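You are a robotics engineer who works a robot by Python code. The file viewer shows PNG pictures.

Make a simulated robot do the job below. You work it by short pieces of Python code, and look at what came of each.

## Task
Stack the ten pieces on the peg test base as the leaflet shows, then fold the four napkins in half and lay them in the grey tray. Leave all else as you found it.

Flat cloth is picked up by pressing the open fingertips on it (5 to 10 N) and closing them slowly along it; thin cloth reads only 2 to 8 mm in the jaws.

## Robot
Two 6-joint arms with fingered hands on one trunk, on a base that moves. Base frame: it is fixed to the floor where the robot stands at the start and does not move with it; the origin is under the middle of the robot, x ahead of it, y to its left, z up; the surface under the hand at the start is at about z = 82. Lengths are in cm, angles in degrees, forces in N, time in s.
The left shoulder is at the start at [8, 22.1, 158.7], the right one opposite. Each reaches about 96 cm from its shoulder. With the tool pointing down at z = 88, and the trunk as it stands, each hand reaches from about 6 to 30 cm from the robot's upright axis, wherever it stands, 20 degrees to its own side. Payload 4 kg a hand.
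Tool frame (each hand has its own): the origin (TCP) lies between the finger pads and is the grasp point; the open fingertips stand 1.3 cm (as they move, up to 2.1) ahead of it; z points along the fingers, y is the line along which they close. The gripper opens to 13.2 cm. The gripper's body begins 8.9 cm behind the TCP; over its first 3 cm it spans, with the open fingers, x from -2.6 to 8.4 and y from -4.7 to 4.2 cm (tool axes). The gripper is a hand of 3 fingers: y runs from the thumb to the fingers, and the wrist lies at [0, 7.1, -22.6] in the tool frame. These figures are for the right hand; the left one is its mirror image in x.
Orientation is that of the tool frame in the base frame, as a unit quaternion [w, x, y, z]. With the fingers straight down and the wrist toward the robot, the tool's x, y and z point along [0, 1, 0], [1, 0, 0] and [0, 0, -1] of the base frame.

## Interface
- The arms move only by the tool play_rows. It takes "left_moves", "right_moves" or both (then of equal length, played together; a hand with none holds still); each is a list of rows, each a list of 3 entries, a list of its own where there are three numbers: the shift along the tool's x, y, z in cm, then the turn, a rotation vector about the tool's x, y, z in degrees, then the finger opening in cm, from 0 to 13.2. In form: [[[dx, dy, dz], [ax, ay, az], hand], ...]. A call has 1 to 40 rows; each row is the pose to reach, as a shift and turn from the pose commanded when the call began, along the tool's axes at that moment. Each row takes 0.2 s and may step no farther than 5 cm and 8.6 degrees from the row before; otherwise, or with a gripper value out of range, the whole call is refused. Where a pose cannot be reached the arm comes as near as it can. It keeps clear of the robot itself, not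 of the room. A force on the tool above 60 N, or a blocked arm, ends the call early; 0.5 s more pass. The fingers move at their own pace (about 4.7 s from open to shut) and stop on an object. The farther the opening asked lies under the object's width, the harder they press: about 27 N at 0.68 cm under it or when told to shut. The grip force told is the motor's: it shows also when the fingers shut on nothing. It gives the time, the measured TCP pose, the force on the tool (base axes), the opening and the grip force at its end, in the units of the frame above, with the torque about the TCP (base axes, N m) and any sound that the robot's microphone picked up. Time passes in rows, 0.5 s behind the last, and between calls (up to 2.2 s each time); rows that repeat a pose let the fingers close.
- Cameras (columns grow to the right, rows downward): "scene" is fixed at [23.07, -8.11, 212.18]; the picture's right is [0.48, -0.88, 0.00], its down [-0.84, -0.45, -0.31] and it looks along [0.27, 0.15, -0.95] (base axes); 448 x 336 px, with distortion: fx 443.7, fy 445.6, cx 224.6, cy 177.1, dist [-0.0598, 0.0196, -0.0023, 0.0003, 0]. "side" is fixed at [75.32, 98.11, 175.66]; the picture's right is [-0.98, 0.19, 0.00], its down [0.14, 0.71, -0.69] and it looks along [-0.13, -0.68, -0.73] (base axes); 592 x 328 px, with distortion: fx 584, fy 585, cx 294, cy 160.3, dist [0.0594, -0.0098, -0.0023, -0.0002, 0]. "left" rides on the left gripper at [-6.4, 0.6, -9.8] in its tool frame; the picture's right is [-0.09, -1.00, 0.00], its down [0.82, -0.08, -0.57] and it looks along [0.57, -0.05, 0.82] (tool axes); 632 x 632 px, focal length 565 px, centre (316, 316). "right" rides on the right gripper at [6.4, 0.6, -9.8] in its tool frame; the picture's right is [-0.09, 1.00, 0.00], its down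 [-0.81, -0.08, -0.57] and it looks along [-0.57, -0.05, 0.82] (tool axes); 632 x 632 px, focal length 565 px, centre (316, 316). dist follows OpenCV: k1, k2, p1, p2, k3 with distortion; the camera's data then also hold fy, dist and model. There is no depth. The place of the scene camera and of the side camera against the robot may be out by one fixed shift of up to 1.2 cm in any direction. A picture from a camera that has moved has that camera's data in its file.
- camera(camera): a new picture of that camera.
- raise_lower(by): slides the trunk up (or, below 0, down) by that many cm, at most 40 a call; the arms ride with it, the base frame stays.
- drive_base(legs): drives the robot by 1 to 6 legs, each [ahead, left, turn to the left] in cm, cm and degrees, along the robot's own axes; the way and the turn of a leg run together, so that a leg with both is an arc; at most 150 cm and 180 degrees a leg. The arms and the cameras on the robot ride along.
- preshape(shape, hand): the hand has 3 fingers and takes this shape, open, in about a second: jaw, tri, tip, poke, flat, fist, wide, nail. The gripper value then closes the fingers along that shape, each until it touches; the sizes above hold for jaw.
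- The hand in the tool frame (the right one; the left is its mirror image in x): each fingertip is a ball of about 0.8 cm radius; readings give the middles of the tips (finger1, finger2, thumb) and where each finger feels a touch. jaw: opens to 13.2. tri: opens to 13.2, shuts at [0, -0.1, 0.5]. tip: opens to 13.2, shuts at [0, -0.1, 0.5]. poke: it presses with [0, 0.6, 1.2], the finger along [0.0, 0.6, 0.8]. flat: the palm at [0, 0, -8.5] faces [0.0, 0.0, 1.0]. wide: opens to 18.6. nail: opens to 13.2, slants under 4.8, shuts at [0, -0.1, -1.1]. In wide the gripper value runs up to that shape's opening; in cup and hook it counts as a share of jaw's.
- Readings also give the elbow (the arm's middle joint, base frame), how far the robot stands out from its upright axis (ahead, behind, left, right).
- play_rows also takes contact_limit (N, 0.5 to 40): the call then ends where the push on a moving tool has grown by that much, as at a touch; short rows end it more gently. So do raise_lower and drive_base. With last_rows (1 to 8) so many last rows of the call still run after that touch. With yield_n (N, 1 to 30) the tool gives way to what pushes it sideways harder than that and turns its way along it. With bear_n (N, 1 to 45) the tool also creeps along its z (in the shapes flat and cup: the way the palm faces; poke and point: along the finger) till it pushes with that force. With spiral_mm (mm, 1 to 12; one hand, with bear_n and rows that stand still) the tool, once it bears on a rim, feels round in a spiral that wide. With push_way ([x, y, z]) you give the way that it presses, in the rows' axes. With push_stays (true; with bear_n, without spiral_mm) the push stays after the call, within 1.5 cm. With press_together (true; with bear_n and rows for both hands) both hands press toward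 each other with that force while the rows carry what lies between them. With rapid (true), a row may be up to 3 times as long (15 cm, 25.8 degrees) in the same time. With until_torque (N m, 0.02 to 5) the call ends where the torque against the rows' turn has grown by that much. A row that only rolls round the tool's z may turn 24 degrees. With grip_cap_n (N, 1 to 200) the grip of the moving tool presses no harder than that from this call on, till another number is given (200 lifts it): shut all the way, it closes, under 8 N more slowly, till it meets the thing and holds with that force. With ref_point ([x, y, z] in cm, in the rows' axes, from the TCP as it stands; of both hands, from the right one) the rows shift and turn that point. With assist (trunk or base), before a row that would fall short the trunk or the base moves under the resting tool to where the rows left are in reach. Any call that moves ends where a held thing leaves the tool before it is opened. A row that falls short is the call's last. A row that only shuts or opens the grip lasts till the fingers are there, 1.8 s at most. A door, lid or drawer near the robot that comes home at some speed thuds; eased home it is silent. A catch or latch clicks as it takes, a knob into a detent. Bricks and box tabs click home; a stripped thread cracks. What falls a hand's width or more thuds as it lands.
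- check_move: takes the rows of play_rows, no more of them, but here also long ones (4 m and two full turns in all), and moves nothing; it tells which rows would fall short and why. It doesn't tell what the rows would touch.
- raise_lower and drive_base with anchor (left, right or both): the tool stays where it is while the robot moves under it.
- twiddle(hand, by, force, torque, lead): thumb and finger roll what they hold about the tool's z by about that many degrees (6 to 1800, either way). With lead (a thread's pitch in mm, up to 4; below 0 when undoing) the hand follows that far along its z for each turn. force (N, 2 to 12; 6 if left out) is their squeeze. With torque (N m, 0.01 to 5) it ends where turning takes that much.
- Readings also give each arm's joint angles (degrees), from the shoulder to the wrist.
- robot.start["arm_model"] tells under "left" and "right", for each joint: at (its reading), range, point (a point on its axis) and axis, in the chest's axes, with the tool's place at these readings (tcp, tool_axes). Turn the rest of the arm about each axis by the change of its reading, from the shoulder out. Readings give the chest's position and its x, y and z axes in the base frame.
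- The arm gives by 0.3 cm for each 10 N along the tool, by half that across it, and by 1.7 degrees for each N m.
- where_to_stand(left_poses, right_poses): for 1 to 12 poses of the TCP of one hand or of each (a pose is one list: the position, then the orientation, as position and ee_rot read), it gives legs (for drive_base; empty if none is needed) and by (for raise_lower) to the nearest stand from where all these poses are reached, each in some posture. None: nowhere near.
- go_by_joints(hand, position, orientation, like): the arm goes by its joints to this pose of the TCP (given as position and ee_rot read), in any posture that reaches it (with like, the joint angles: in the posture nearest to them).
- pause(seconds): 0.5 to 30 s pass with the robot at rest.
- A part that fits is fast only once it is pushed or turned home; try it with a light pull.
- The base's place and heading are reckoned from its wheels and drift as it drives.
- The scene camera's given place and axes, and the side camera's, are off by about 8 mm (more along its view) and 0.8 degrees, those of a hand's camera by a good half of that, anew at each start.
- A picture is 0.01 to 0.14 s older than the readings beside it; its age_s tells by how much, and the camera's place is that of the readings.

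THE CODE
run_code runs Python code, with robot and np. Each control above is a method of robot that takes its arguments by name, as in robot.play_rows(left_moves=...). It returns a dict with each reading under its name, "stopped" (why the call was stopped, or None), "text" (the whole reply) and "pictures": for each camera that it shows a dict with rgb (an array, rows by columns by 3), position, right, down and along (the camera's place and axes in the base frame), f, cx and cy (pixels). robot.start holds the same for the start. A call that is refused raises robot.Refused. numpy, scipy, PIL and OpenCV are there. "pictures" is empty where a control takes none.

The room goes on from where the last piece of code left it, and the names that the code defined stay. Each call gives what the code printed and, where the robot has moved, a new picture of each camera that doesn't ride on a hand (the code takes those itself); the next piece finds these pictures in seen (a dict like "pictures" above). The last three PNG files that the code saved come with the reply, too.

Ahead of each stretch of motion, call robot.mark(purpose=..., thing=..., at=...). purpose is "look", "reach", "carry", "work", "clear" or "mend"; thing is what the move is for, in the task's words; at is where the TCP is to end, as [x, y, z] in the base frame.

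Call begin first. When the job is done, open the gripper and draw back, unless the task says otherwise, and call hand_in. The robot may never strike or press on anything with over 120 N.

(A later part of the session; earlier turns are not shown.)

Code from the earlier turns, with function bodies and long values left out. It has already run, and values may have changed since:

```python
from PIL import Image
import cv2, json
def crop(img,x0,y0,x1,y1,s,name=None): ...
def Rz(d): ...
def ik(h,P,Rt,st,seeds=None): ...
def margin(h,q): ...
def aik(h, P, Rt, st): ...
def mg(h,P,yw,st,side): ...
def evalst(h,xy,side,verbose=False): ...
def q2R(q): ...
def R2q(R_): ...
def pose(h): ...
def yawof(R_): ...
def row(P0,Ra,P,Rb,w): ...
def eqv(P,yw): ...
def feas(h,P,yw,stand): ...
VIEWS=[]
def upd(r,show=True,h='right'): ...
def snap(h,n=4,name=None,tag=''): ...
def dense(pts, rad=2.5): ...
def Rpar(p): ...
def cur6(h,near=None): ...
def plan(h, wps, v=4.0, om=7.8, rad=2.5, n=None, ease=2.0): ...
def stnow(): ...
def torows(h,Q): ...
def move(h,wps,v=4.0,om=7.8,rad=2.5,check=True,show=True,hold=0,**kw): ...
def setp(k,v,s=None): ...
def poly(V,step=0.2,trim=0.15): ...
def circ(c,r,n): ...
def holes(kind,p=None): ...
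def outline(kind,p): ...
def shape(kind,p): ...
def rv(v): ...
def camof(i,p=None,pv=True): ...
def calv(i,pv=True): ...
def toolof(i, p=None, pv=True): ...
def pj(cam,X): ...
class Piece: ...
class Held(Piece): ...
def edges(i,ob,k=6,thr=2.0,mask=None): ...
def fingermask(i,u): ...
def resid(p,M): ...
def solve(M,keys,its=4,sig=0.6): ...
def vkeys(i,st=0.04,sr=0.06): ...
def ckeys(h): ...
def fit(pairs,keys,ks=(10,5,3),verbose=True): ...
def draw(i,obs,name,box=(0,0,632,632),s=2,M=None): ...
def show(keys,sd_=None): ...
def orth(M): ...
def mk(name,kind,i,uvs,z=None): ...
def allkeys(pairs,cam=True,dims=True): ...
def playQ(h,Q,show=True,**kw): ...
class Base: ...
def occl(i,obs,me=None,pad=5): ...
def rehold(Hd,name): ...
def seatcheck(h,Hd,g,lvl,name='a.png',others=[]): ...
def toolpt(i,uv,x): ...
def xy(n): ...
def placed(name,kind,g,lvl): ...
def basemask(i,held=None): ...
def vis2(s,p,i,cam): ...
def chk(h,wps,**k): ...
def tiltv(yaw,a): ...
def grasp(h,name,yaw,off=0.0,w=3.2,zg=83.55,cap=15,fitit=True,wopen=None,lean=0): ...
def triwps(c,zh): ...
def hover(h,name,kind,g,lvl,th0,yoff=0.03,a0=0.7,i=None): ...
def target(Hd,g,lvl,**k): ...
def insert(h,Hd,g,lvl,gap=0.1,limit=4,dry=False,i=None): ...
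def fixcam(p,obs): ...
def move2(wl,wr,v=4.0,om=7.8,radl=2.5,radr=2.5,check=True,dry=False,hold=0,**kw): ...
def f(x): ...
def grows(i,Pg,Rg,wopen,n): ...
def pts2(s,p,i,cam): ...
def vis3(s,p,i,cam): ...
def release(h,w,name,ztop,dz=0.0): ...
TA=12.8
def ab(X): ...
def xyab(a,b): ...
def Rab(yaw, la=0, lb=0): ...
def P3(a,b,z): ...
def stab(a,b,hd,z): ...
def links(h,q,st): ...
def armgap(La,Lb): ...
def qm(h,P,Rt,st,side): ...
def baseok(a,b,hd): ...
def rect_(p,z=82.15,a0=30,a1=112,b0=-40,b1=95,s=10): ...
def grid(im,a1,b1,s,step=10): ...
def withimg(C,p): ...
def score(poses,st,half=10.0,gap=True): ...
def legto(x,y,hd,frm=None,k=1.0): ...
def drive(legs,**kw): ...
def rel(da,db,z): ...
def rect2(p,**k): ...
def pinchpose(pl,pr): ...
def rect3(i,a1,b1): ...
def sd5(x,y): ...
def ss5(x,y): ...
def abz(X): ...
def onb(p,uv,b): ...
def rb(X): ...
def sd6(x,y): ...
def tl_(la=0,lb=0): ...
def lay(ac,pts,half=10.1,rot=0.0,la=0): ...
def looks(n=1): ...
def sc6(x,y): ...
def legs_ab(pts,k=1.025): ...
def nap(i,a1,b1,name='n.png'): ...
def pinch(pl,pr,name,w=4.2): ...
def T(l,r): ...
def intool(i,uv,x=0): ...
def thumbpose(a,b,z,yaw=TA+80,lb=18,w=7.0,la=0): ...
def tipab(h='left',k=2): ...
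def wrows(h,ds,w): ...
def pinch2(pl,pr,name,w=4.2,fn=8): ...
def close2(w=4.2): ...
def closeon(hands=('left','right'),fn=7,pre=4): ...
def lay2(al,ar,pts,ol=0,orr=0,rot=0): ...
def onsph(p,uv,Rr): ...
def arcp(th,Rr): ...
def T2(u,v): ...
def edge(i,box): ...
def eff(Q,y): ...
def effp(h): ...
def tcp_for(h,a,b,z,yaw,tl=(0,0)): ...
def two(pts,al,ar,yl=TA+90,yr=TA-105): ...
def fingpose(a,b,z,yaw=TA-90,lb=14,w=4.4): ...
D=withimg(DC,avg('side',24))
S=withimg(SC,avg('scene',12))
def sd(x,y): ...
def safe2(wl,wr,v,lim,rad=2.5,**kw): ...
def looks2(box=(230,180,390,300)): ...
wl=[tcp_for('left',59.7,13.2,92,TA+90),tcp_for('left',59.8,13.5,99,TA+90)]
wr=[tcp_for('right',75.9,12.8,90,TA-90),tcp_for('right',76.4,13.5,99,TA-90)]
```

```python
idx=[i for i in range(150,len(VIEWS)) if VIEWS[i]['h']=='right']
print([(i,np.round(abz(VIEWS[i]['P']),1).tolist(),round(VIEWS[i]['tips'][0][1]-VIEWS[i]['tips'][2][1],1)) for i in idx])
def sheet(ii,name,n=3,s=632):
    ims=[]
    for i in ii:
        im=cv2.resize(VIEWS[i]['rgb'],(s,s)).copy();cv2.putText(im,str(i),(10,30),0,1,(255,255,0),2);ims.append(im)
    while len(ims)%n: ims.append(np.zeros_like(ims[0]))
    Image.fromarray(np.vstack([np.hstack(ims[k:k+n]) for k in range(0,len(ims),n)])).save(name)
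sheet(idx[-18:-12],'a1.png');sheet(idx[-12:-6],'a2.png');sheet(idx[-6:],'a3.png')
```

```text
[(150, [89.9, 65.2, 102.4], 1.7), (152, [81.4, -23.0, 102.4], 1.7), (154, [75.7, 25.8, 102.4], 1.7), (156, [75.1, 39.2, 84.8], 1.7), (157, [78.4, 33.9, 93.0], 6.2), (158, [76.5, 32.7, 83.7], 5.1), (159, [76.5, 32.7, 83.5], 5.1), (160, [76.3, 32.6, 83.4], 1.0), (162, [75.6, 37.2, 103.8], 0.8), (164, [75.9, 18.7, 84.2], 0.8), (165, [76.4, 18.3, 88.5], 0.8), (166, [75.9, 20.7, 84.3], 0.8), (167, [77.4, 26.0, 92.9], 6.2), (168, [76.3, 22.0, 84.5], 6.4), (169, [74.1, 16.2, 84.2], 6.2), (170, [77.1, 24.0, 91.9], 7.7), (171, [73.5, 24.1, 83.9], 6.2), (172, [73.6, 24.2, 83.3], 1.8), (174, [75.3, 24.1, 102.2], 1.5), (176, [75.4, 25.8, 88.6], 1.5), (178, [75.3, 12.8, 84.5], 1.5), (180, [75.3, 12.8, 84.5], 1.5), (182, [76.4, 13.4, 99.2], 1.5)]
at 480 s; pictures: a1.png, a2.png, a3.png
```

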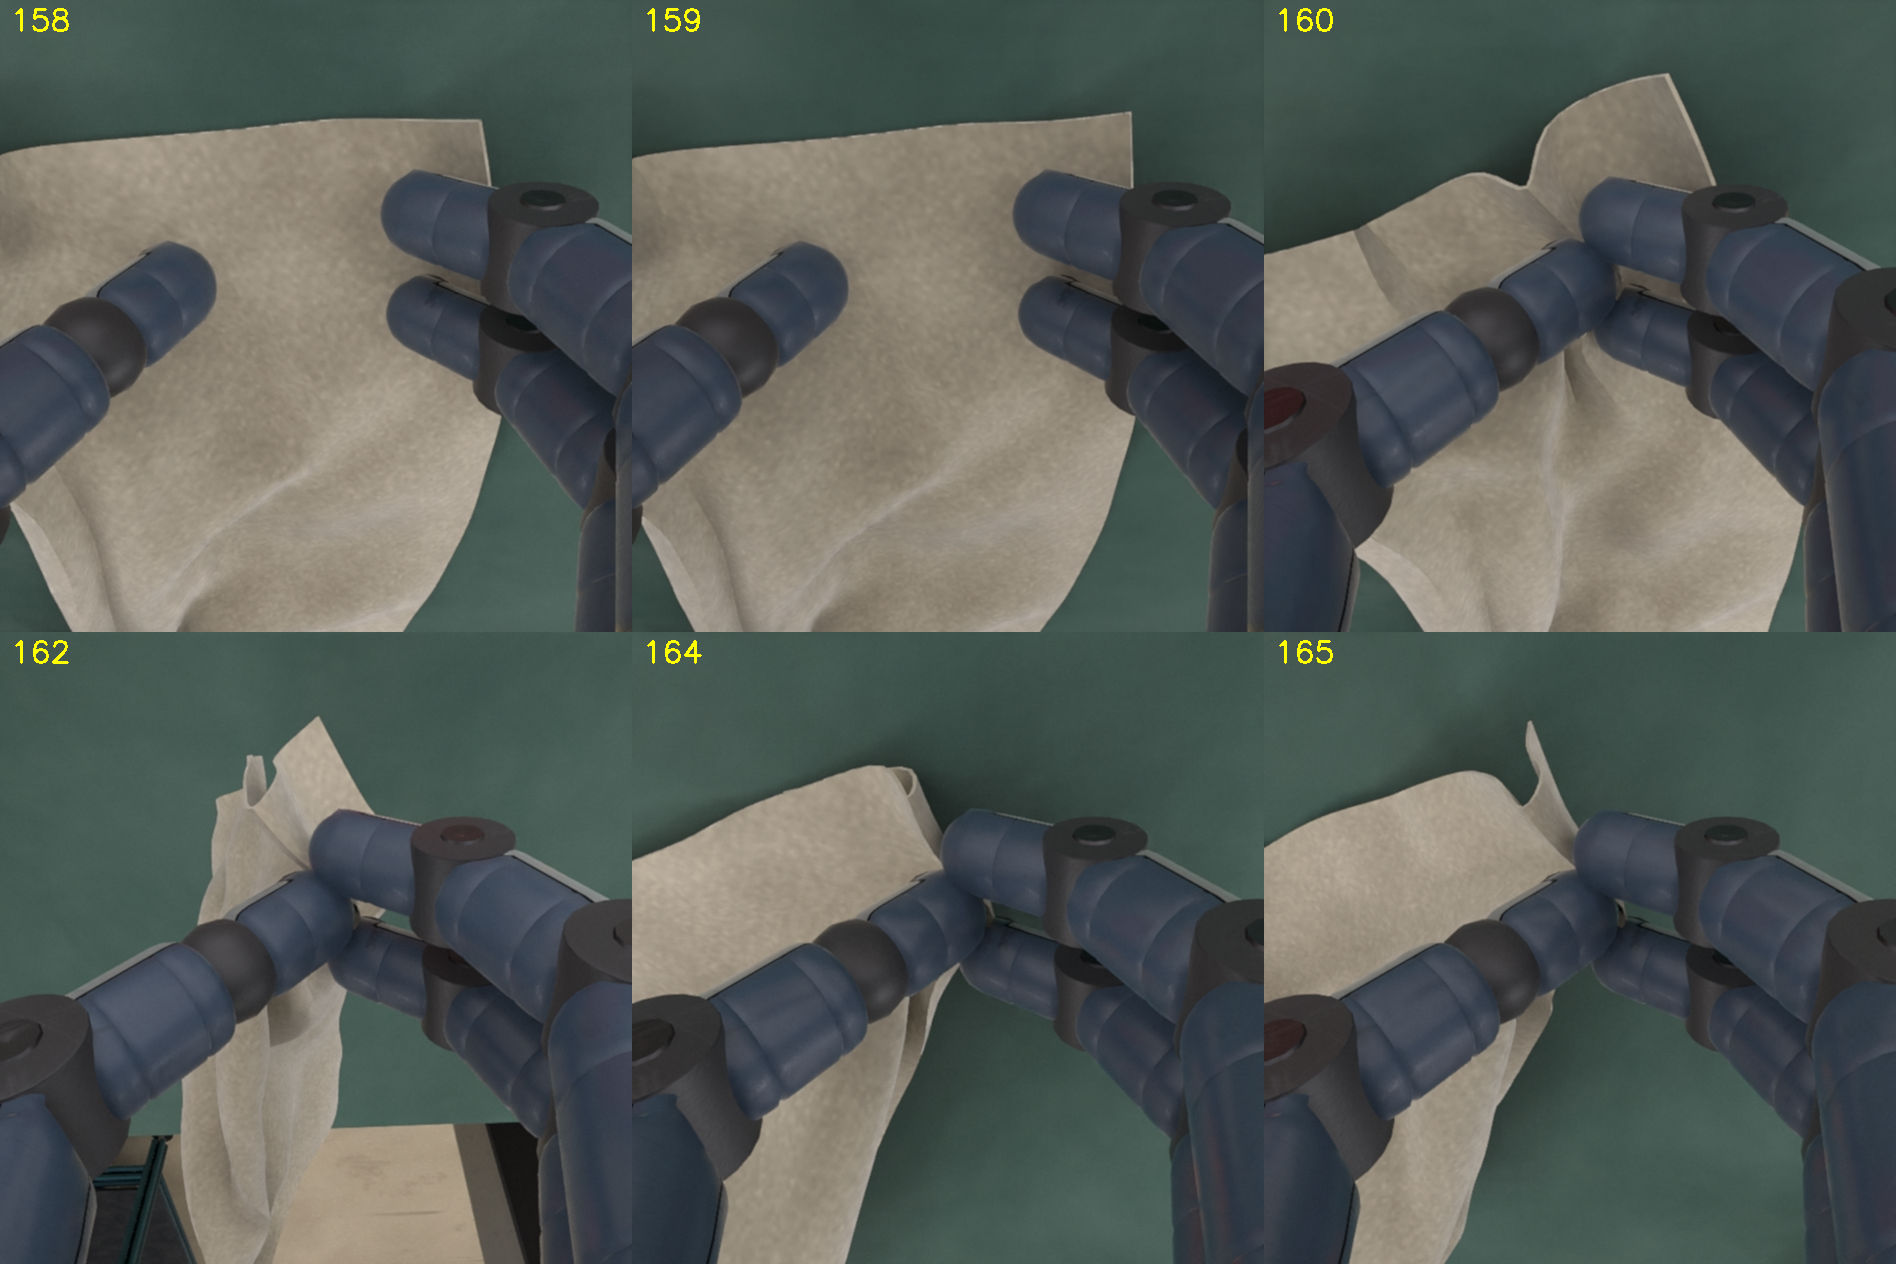

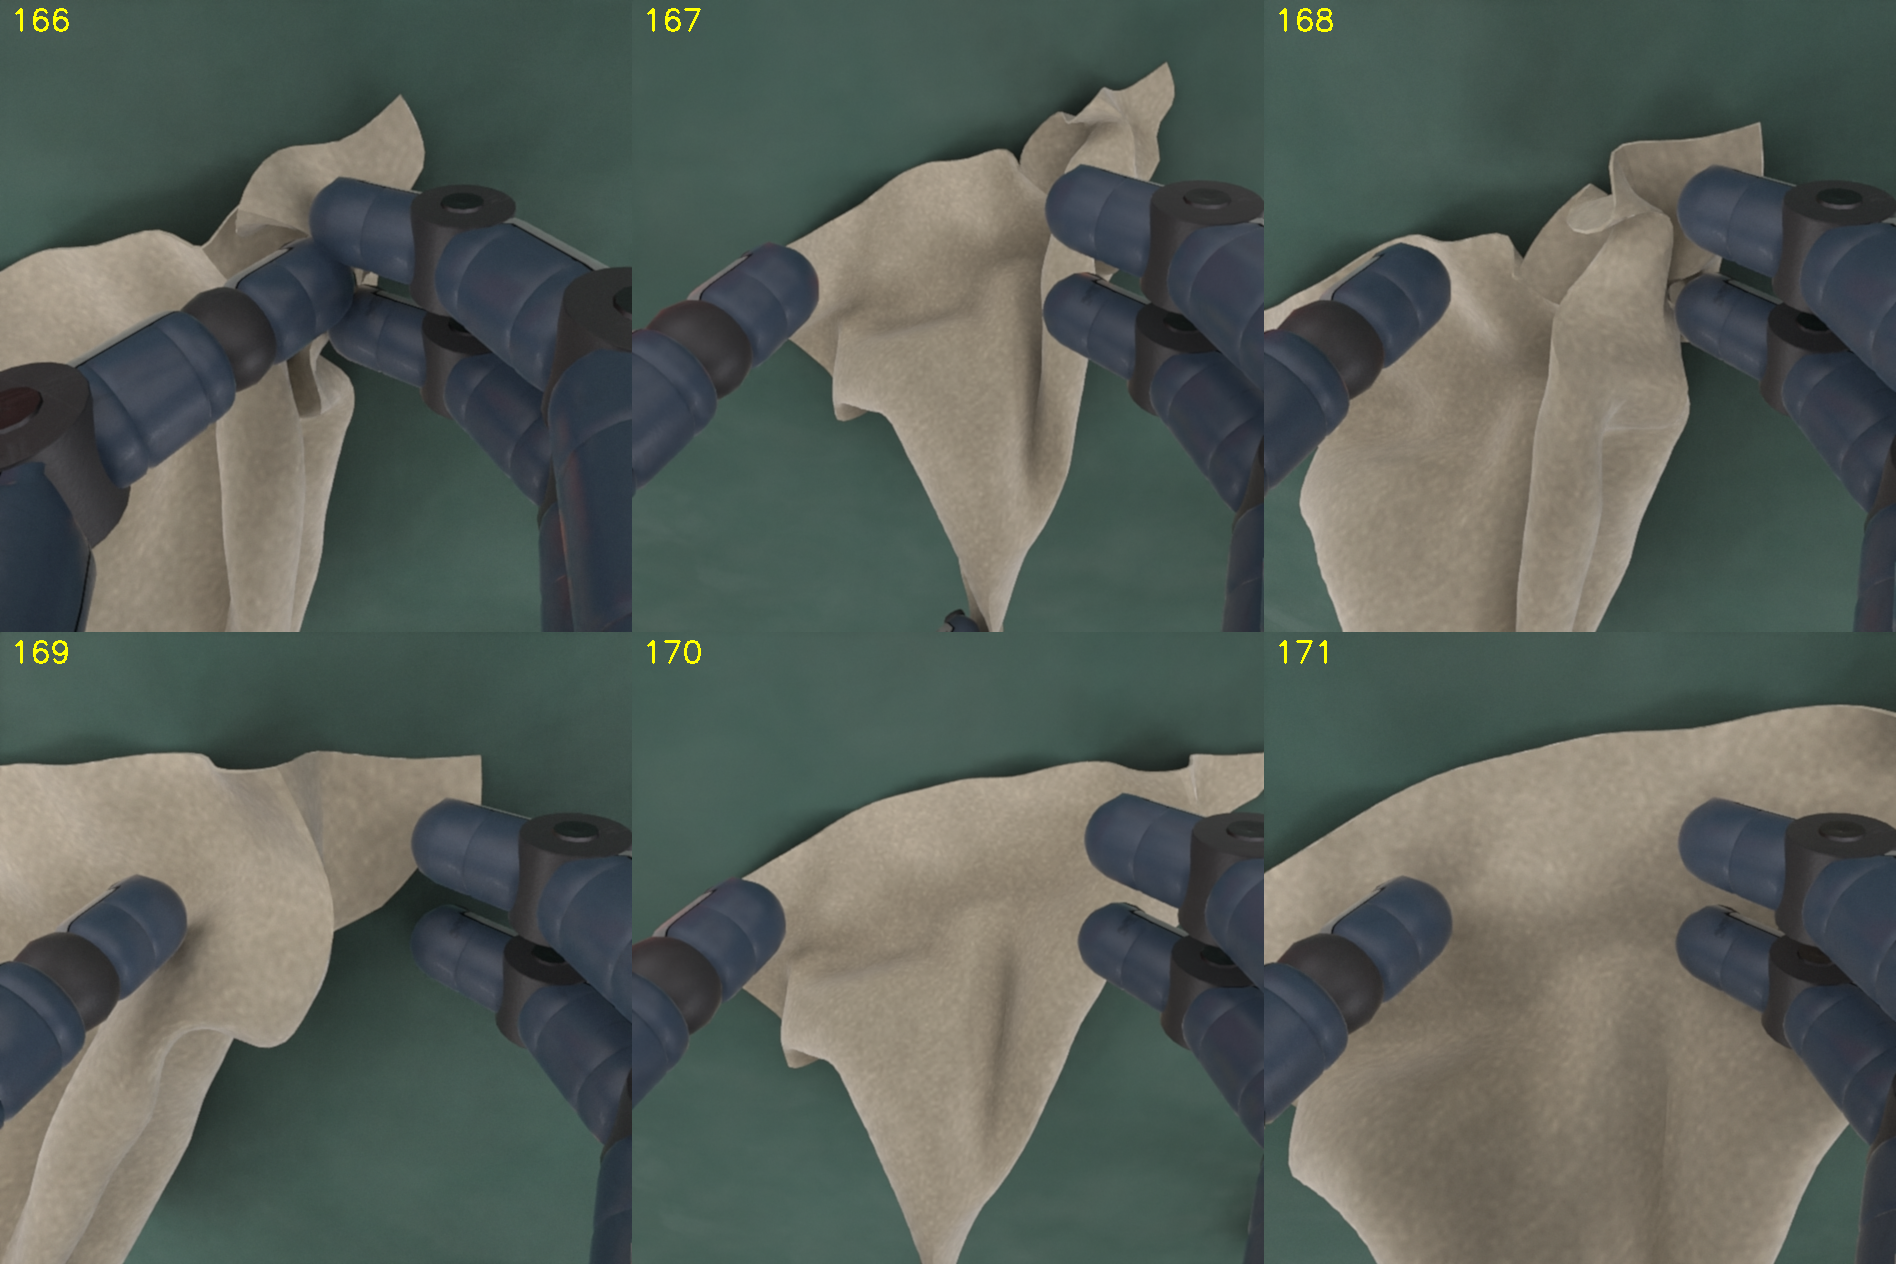

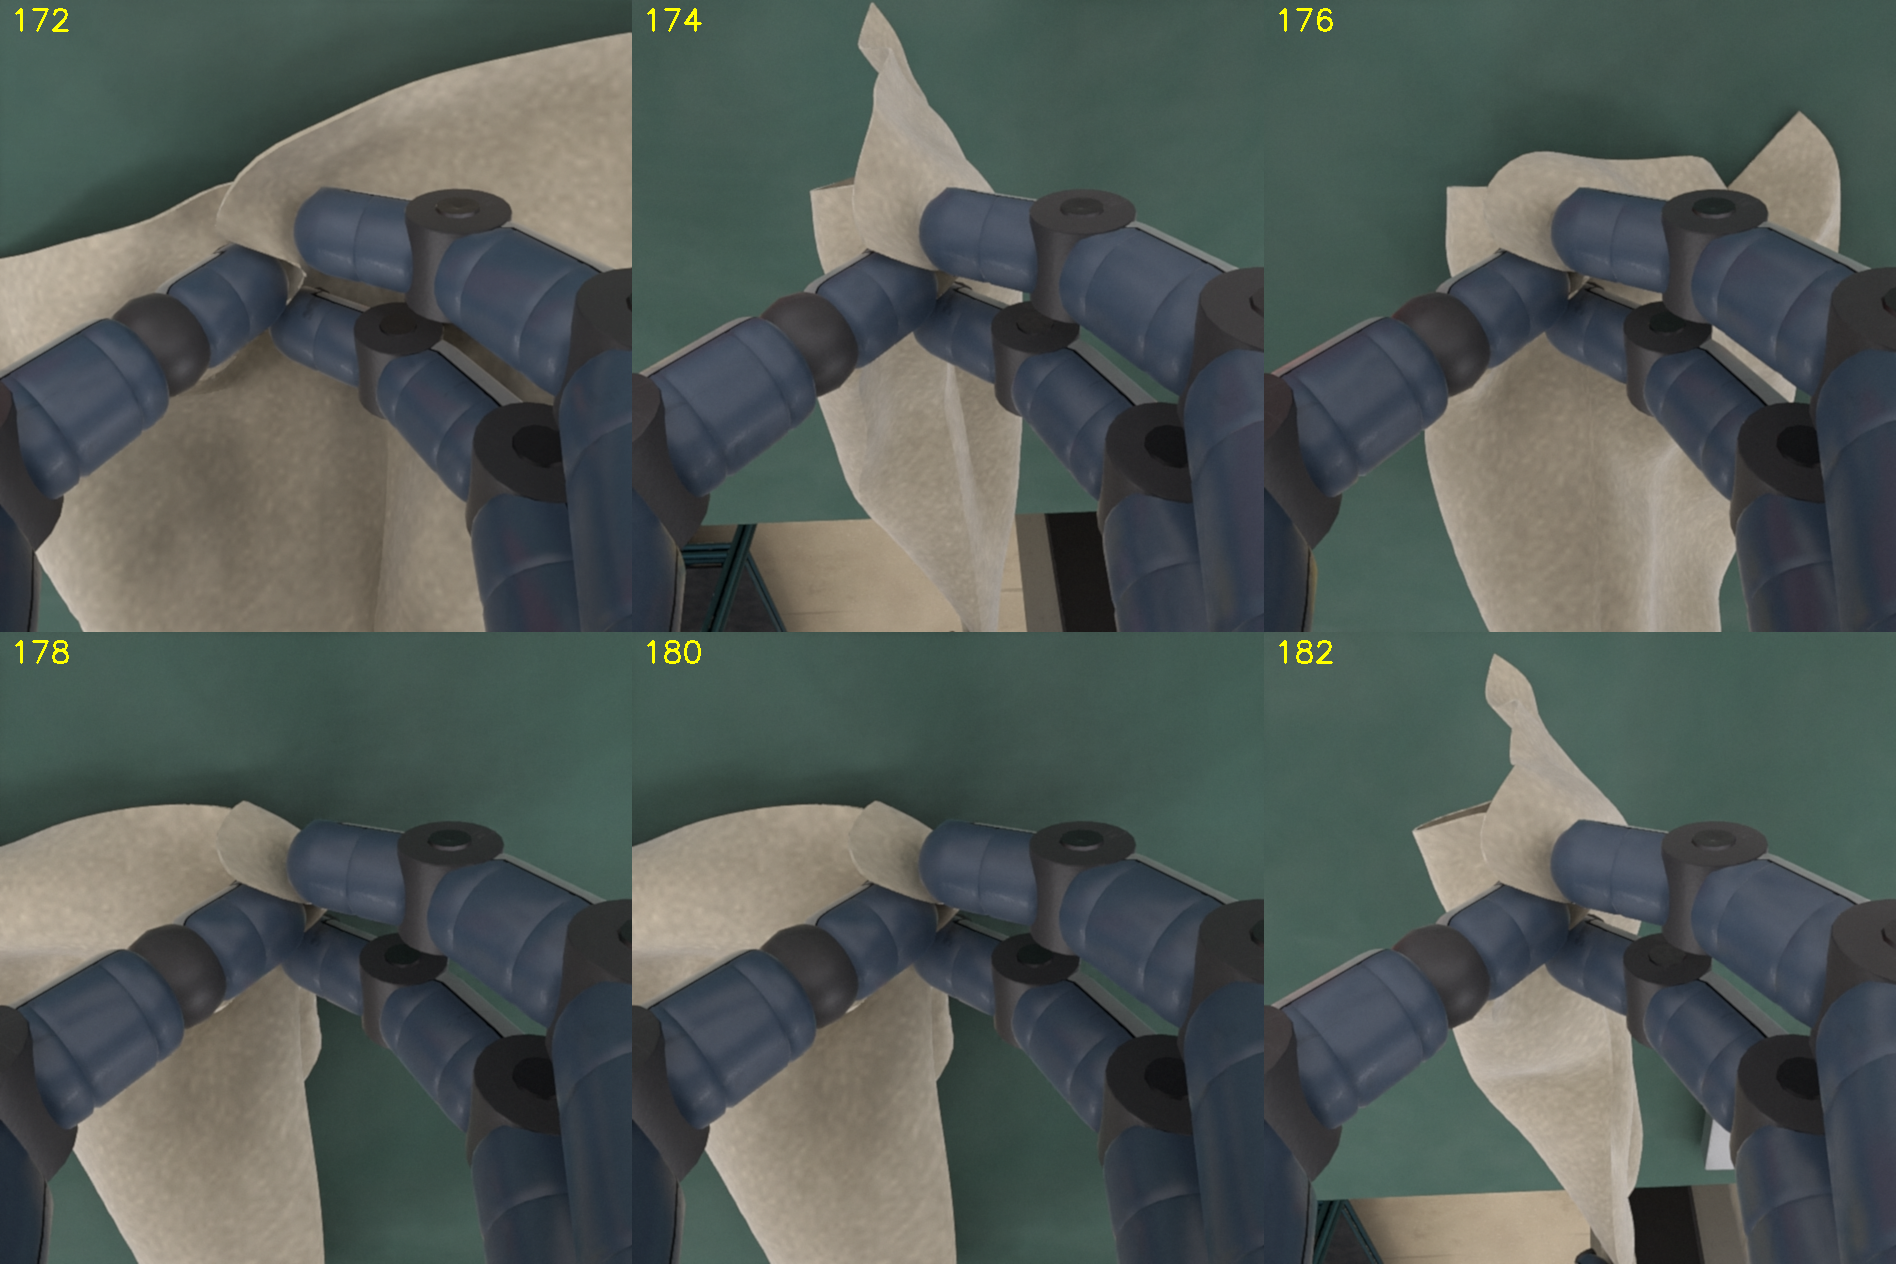

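```python
sheet([150,154,156,157,162,170],'a1.png')
idl=[i for i in range(150,len(VIEWS)) if VIEWS[i]['h']=='left']
print([(i,np.round(abz(VIEWS[i]['P']),1).tolist()) for i in idl])
sheet(idl[-9:-3],'a2.png')
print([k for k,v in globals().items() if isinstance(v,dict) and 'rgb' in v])
import os;print(sorted(os.listdir('.'),key=os.path.getmtime)[-30:])
```

```text
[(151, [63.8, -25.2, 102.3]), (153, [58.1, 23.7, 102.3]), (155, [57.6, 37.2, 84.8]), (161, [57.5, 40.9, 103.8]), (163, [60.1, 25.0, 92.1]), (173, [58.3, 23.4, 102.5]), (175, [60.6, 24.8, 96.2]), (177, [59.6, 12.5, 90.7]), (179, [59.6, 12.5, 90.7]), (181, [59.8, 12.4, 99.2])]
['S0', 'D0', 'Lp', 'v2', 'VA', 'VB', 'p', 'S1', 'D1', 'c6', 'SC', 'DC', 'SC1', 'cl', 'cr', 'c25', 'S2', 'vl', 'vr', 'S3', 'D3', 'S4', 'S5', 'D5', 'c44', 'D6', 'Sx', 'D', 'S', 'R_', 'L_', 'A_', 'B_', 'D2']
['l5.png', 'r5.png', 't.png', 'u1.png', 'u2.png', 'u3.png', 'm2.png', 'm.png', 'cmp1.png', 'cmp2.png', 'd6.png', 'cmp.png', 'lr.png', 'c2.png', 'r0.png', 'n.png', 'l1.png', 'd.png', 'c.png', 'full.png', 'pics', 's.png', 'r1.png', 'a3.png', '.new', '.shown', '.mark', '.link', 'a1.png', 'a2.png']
at 480 s; pictures: a1.png, a2.png
```

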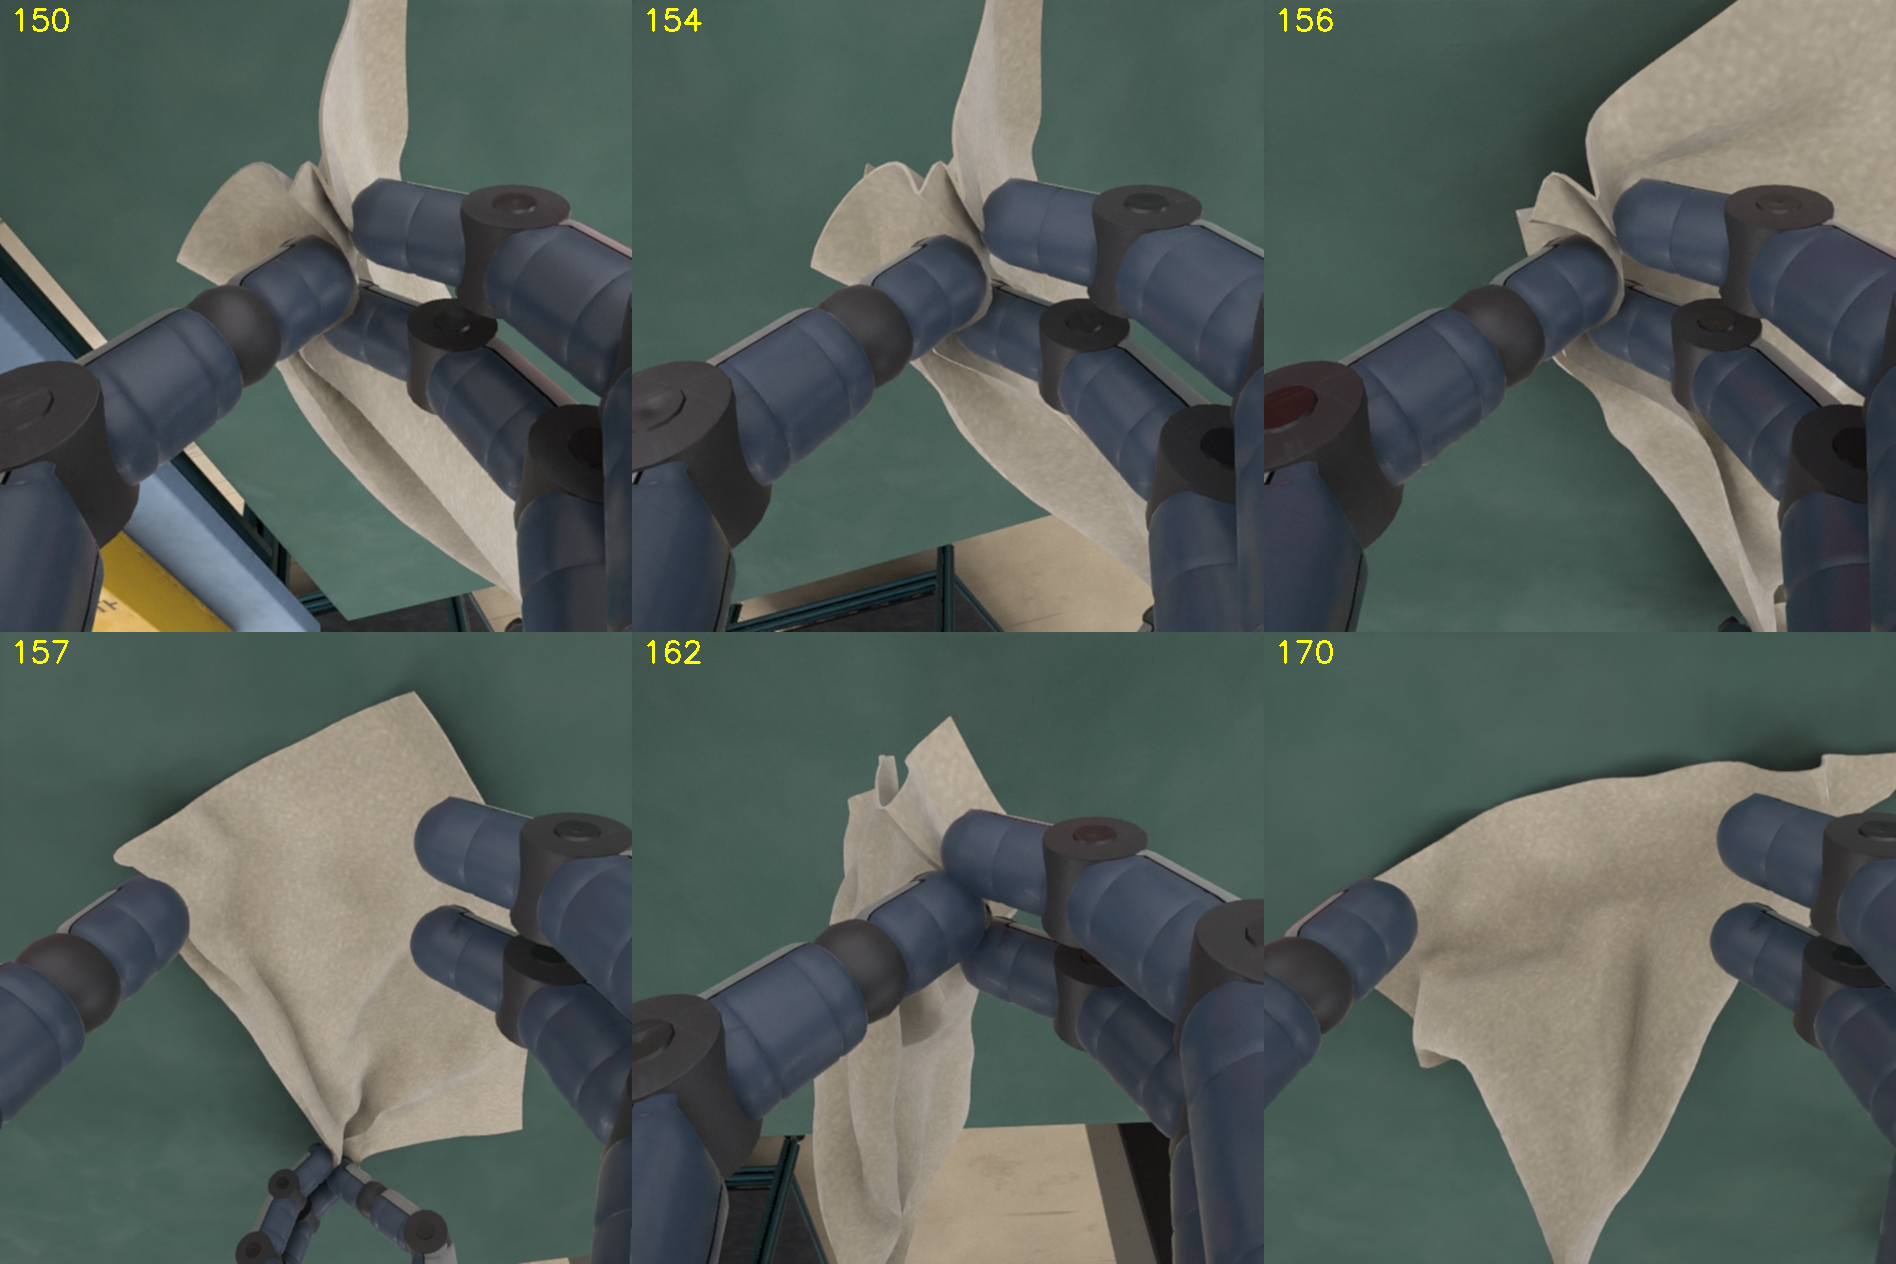

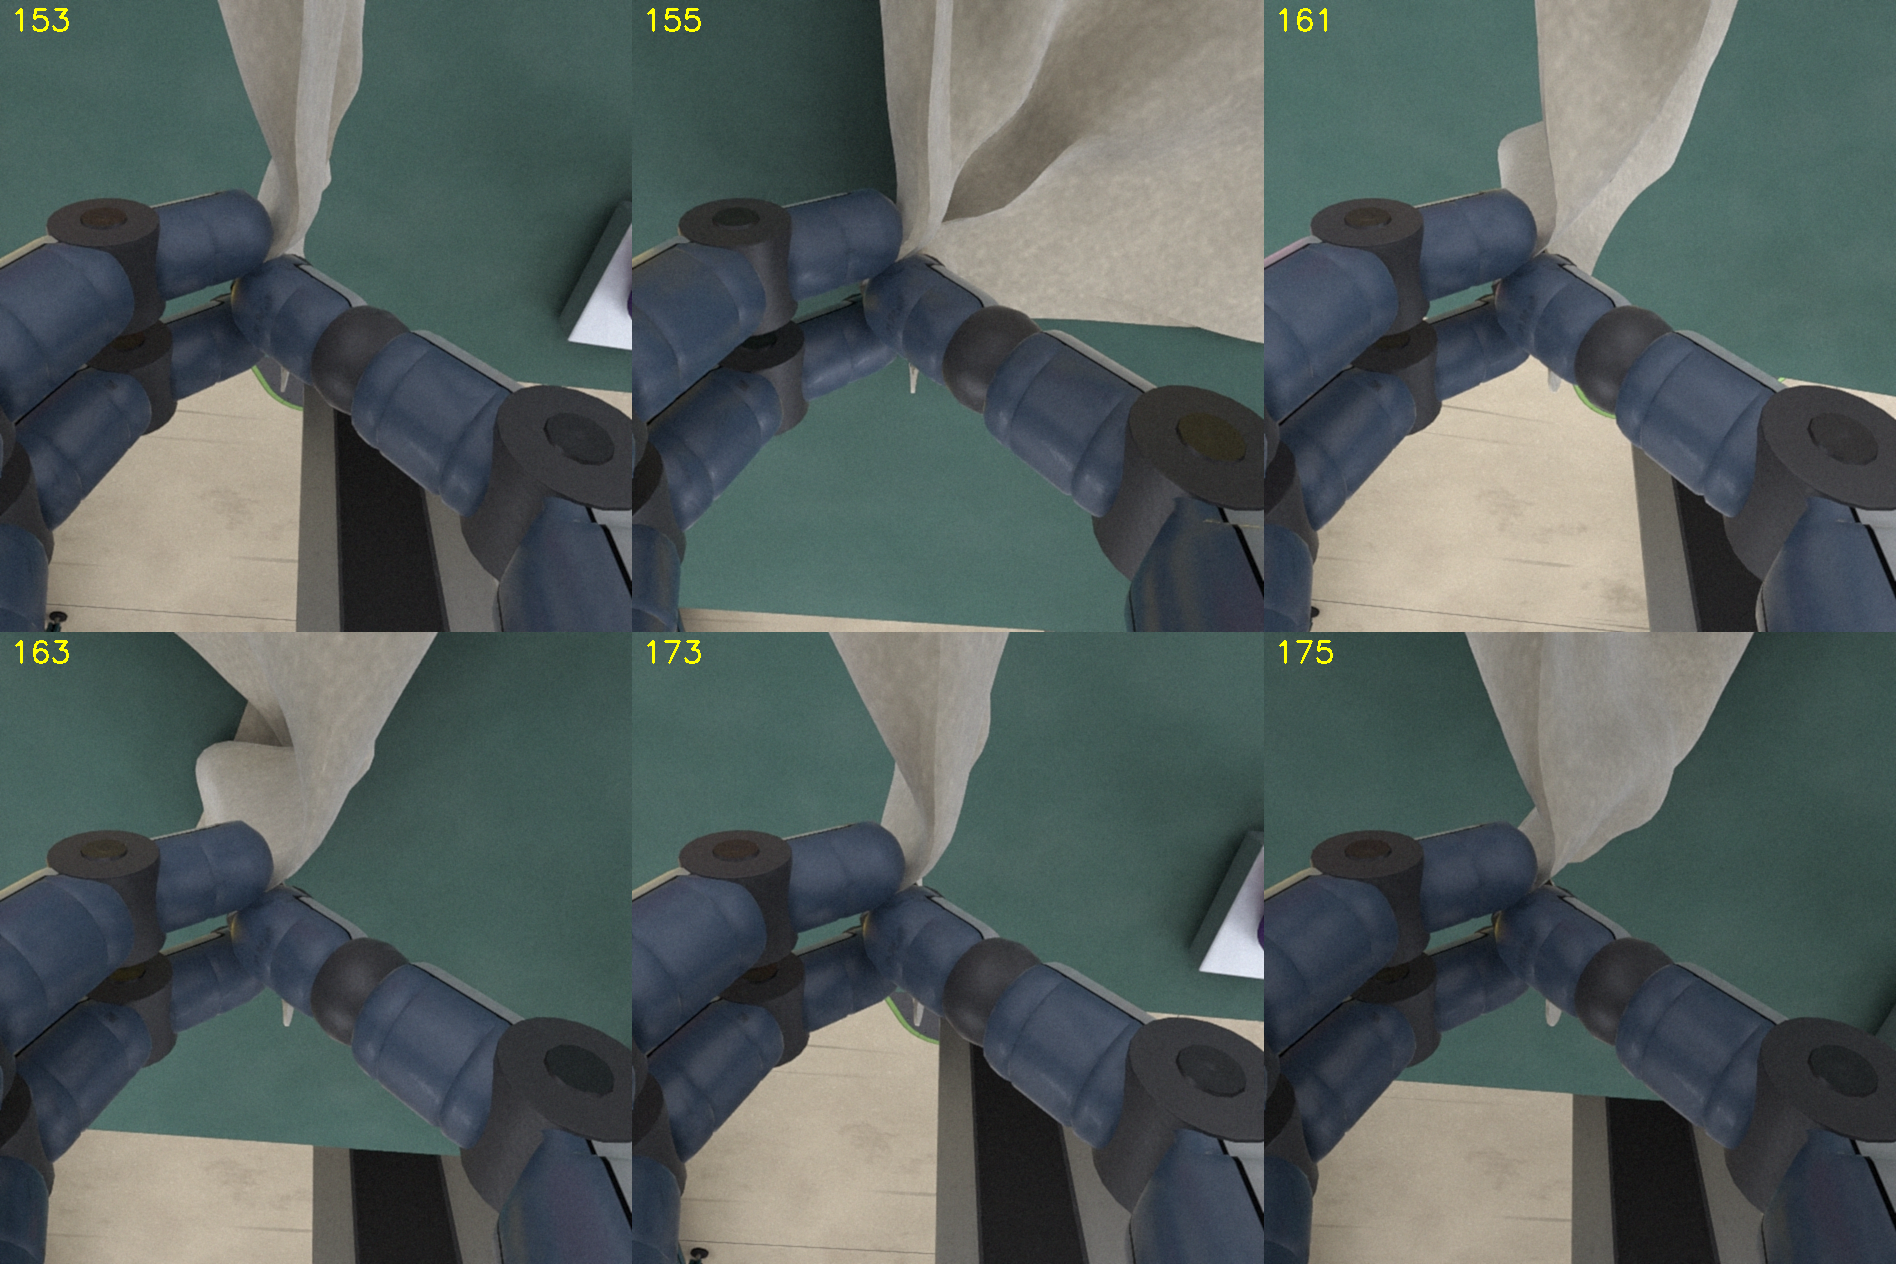

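```python
fs=sorted(os.listdir('pics'),key=lambda f:os.path.getmtime('pics/'+f));print(len(fs),fs[-60:])
```

```text
2324 ['729_scene.png', '291_right.json', '801_scene.json', '357_side.png', '1026_scene.json', '443_scene.json', '1133_right.png', '993_side.json', '296_left.json', '000_right.json', '808_right.json', '1413_side.png', '1142_side.png', '219_side.json', '501_right.json', '529_left.json', '000_side.png', '1009_scene.png', '658_right.png', '865_left.png', '1186_right.png', '1078_side.png', '699_scene.json', '963_side.png', '1283_scene.png', '313_right.png', '743_side.png', '1394_side.json', '1329_side.json', '841_scene.json', '154_side.png', '607_side.json', '814_scene.png', '530_right.png', '913_scene.png', '719_side.png', '931_left.png', '182_side.png', '1050_scene.png', '951_scene.json', '1341_scene.png', '1309_side.png', '1236_side.png', '141_side.json', '956_left.json', '542_side.png', '1309_scene.json', '664_side.png', '1074_scene.json', '871_left.png', '1271_right.json', '389_scene.png', '854_side.json', '604_right.png', '1054_side.png', '620_scene.png', '344_right.json', '840_scene.png', '1297_left.json', '961_scene.json']
at 480 s; pictures: none, as the robot has not moved
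```

View d.png

```text
The path d.png is not an absolute path, it should start with `/`. Maybe you meant /d.png?
```

```python
sd=sorted([int(f.split('_')[0]) for f in fs if f.endswith('_side.png')])
# group consecutive runs -> one per look
ims=[];last=None;keep=[]
for n in sd[-170:]:
    im=np.array(Image.open('pics/%03d_side.png'%n).convert('RGB'))
    sm=cv2.GaussianBlur(im.astype(np.float32),(0,0),2);sm/=sm.mean()
    if last is None or (np.abs(sm-last).max(2)>0.25).sum()>150: keep.append([n,[im]])
    else: keep[-1][1].append(im)
    last=sm
print([(k[0],len(k[1])) for k in keep])
def sh(ks,name,box=(200,130,420,328),s=3,n=3):
    out=[]
    for k,l in ks:
        im=np.array(crop(np.mean(l,0).astype(np.uint8),*box,s)).copy();cv2.putText(im,str(k),(10,30),0,1,(255,255,0),2);out.append(im)
    while len(out)%n: out.append(np.zeros_like(out[0]))
    Image.fromarray(np.vstack([np.hstack(out[k:k+n]) for k in range(0,len(out),n)])).save(name)
sh(keep[-18:-12],'a1.png');sh(keep[-12:-6],'a2.png');sh(keep[-6:],'a3.png')
```

```text
[(936, 2), (947, 3), (959, 3), (971, 1), (980, 1), (987, 1), (993, 6), (1037, 1), (1044, 3), (1059, 3), (1076, 4), (1090, 1), (1097, 1), (1101, 2), (1117, 1), (1127, 1), (1135, 27), (1168, 1), (1177, 5), (1188, 1), (1193, 1), (1200, 1), (1206, 1), (1216, 6), (1232, 5), (1243, 5), (1254, 5), (1264, 5), (1274, 5), (1289, 1), (1293, 1), (1303, 31), (1355, 9), (1373, 17), (1406, 9)]
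at 480 s; pictures: a1.png, a2.png, a3.png
```

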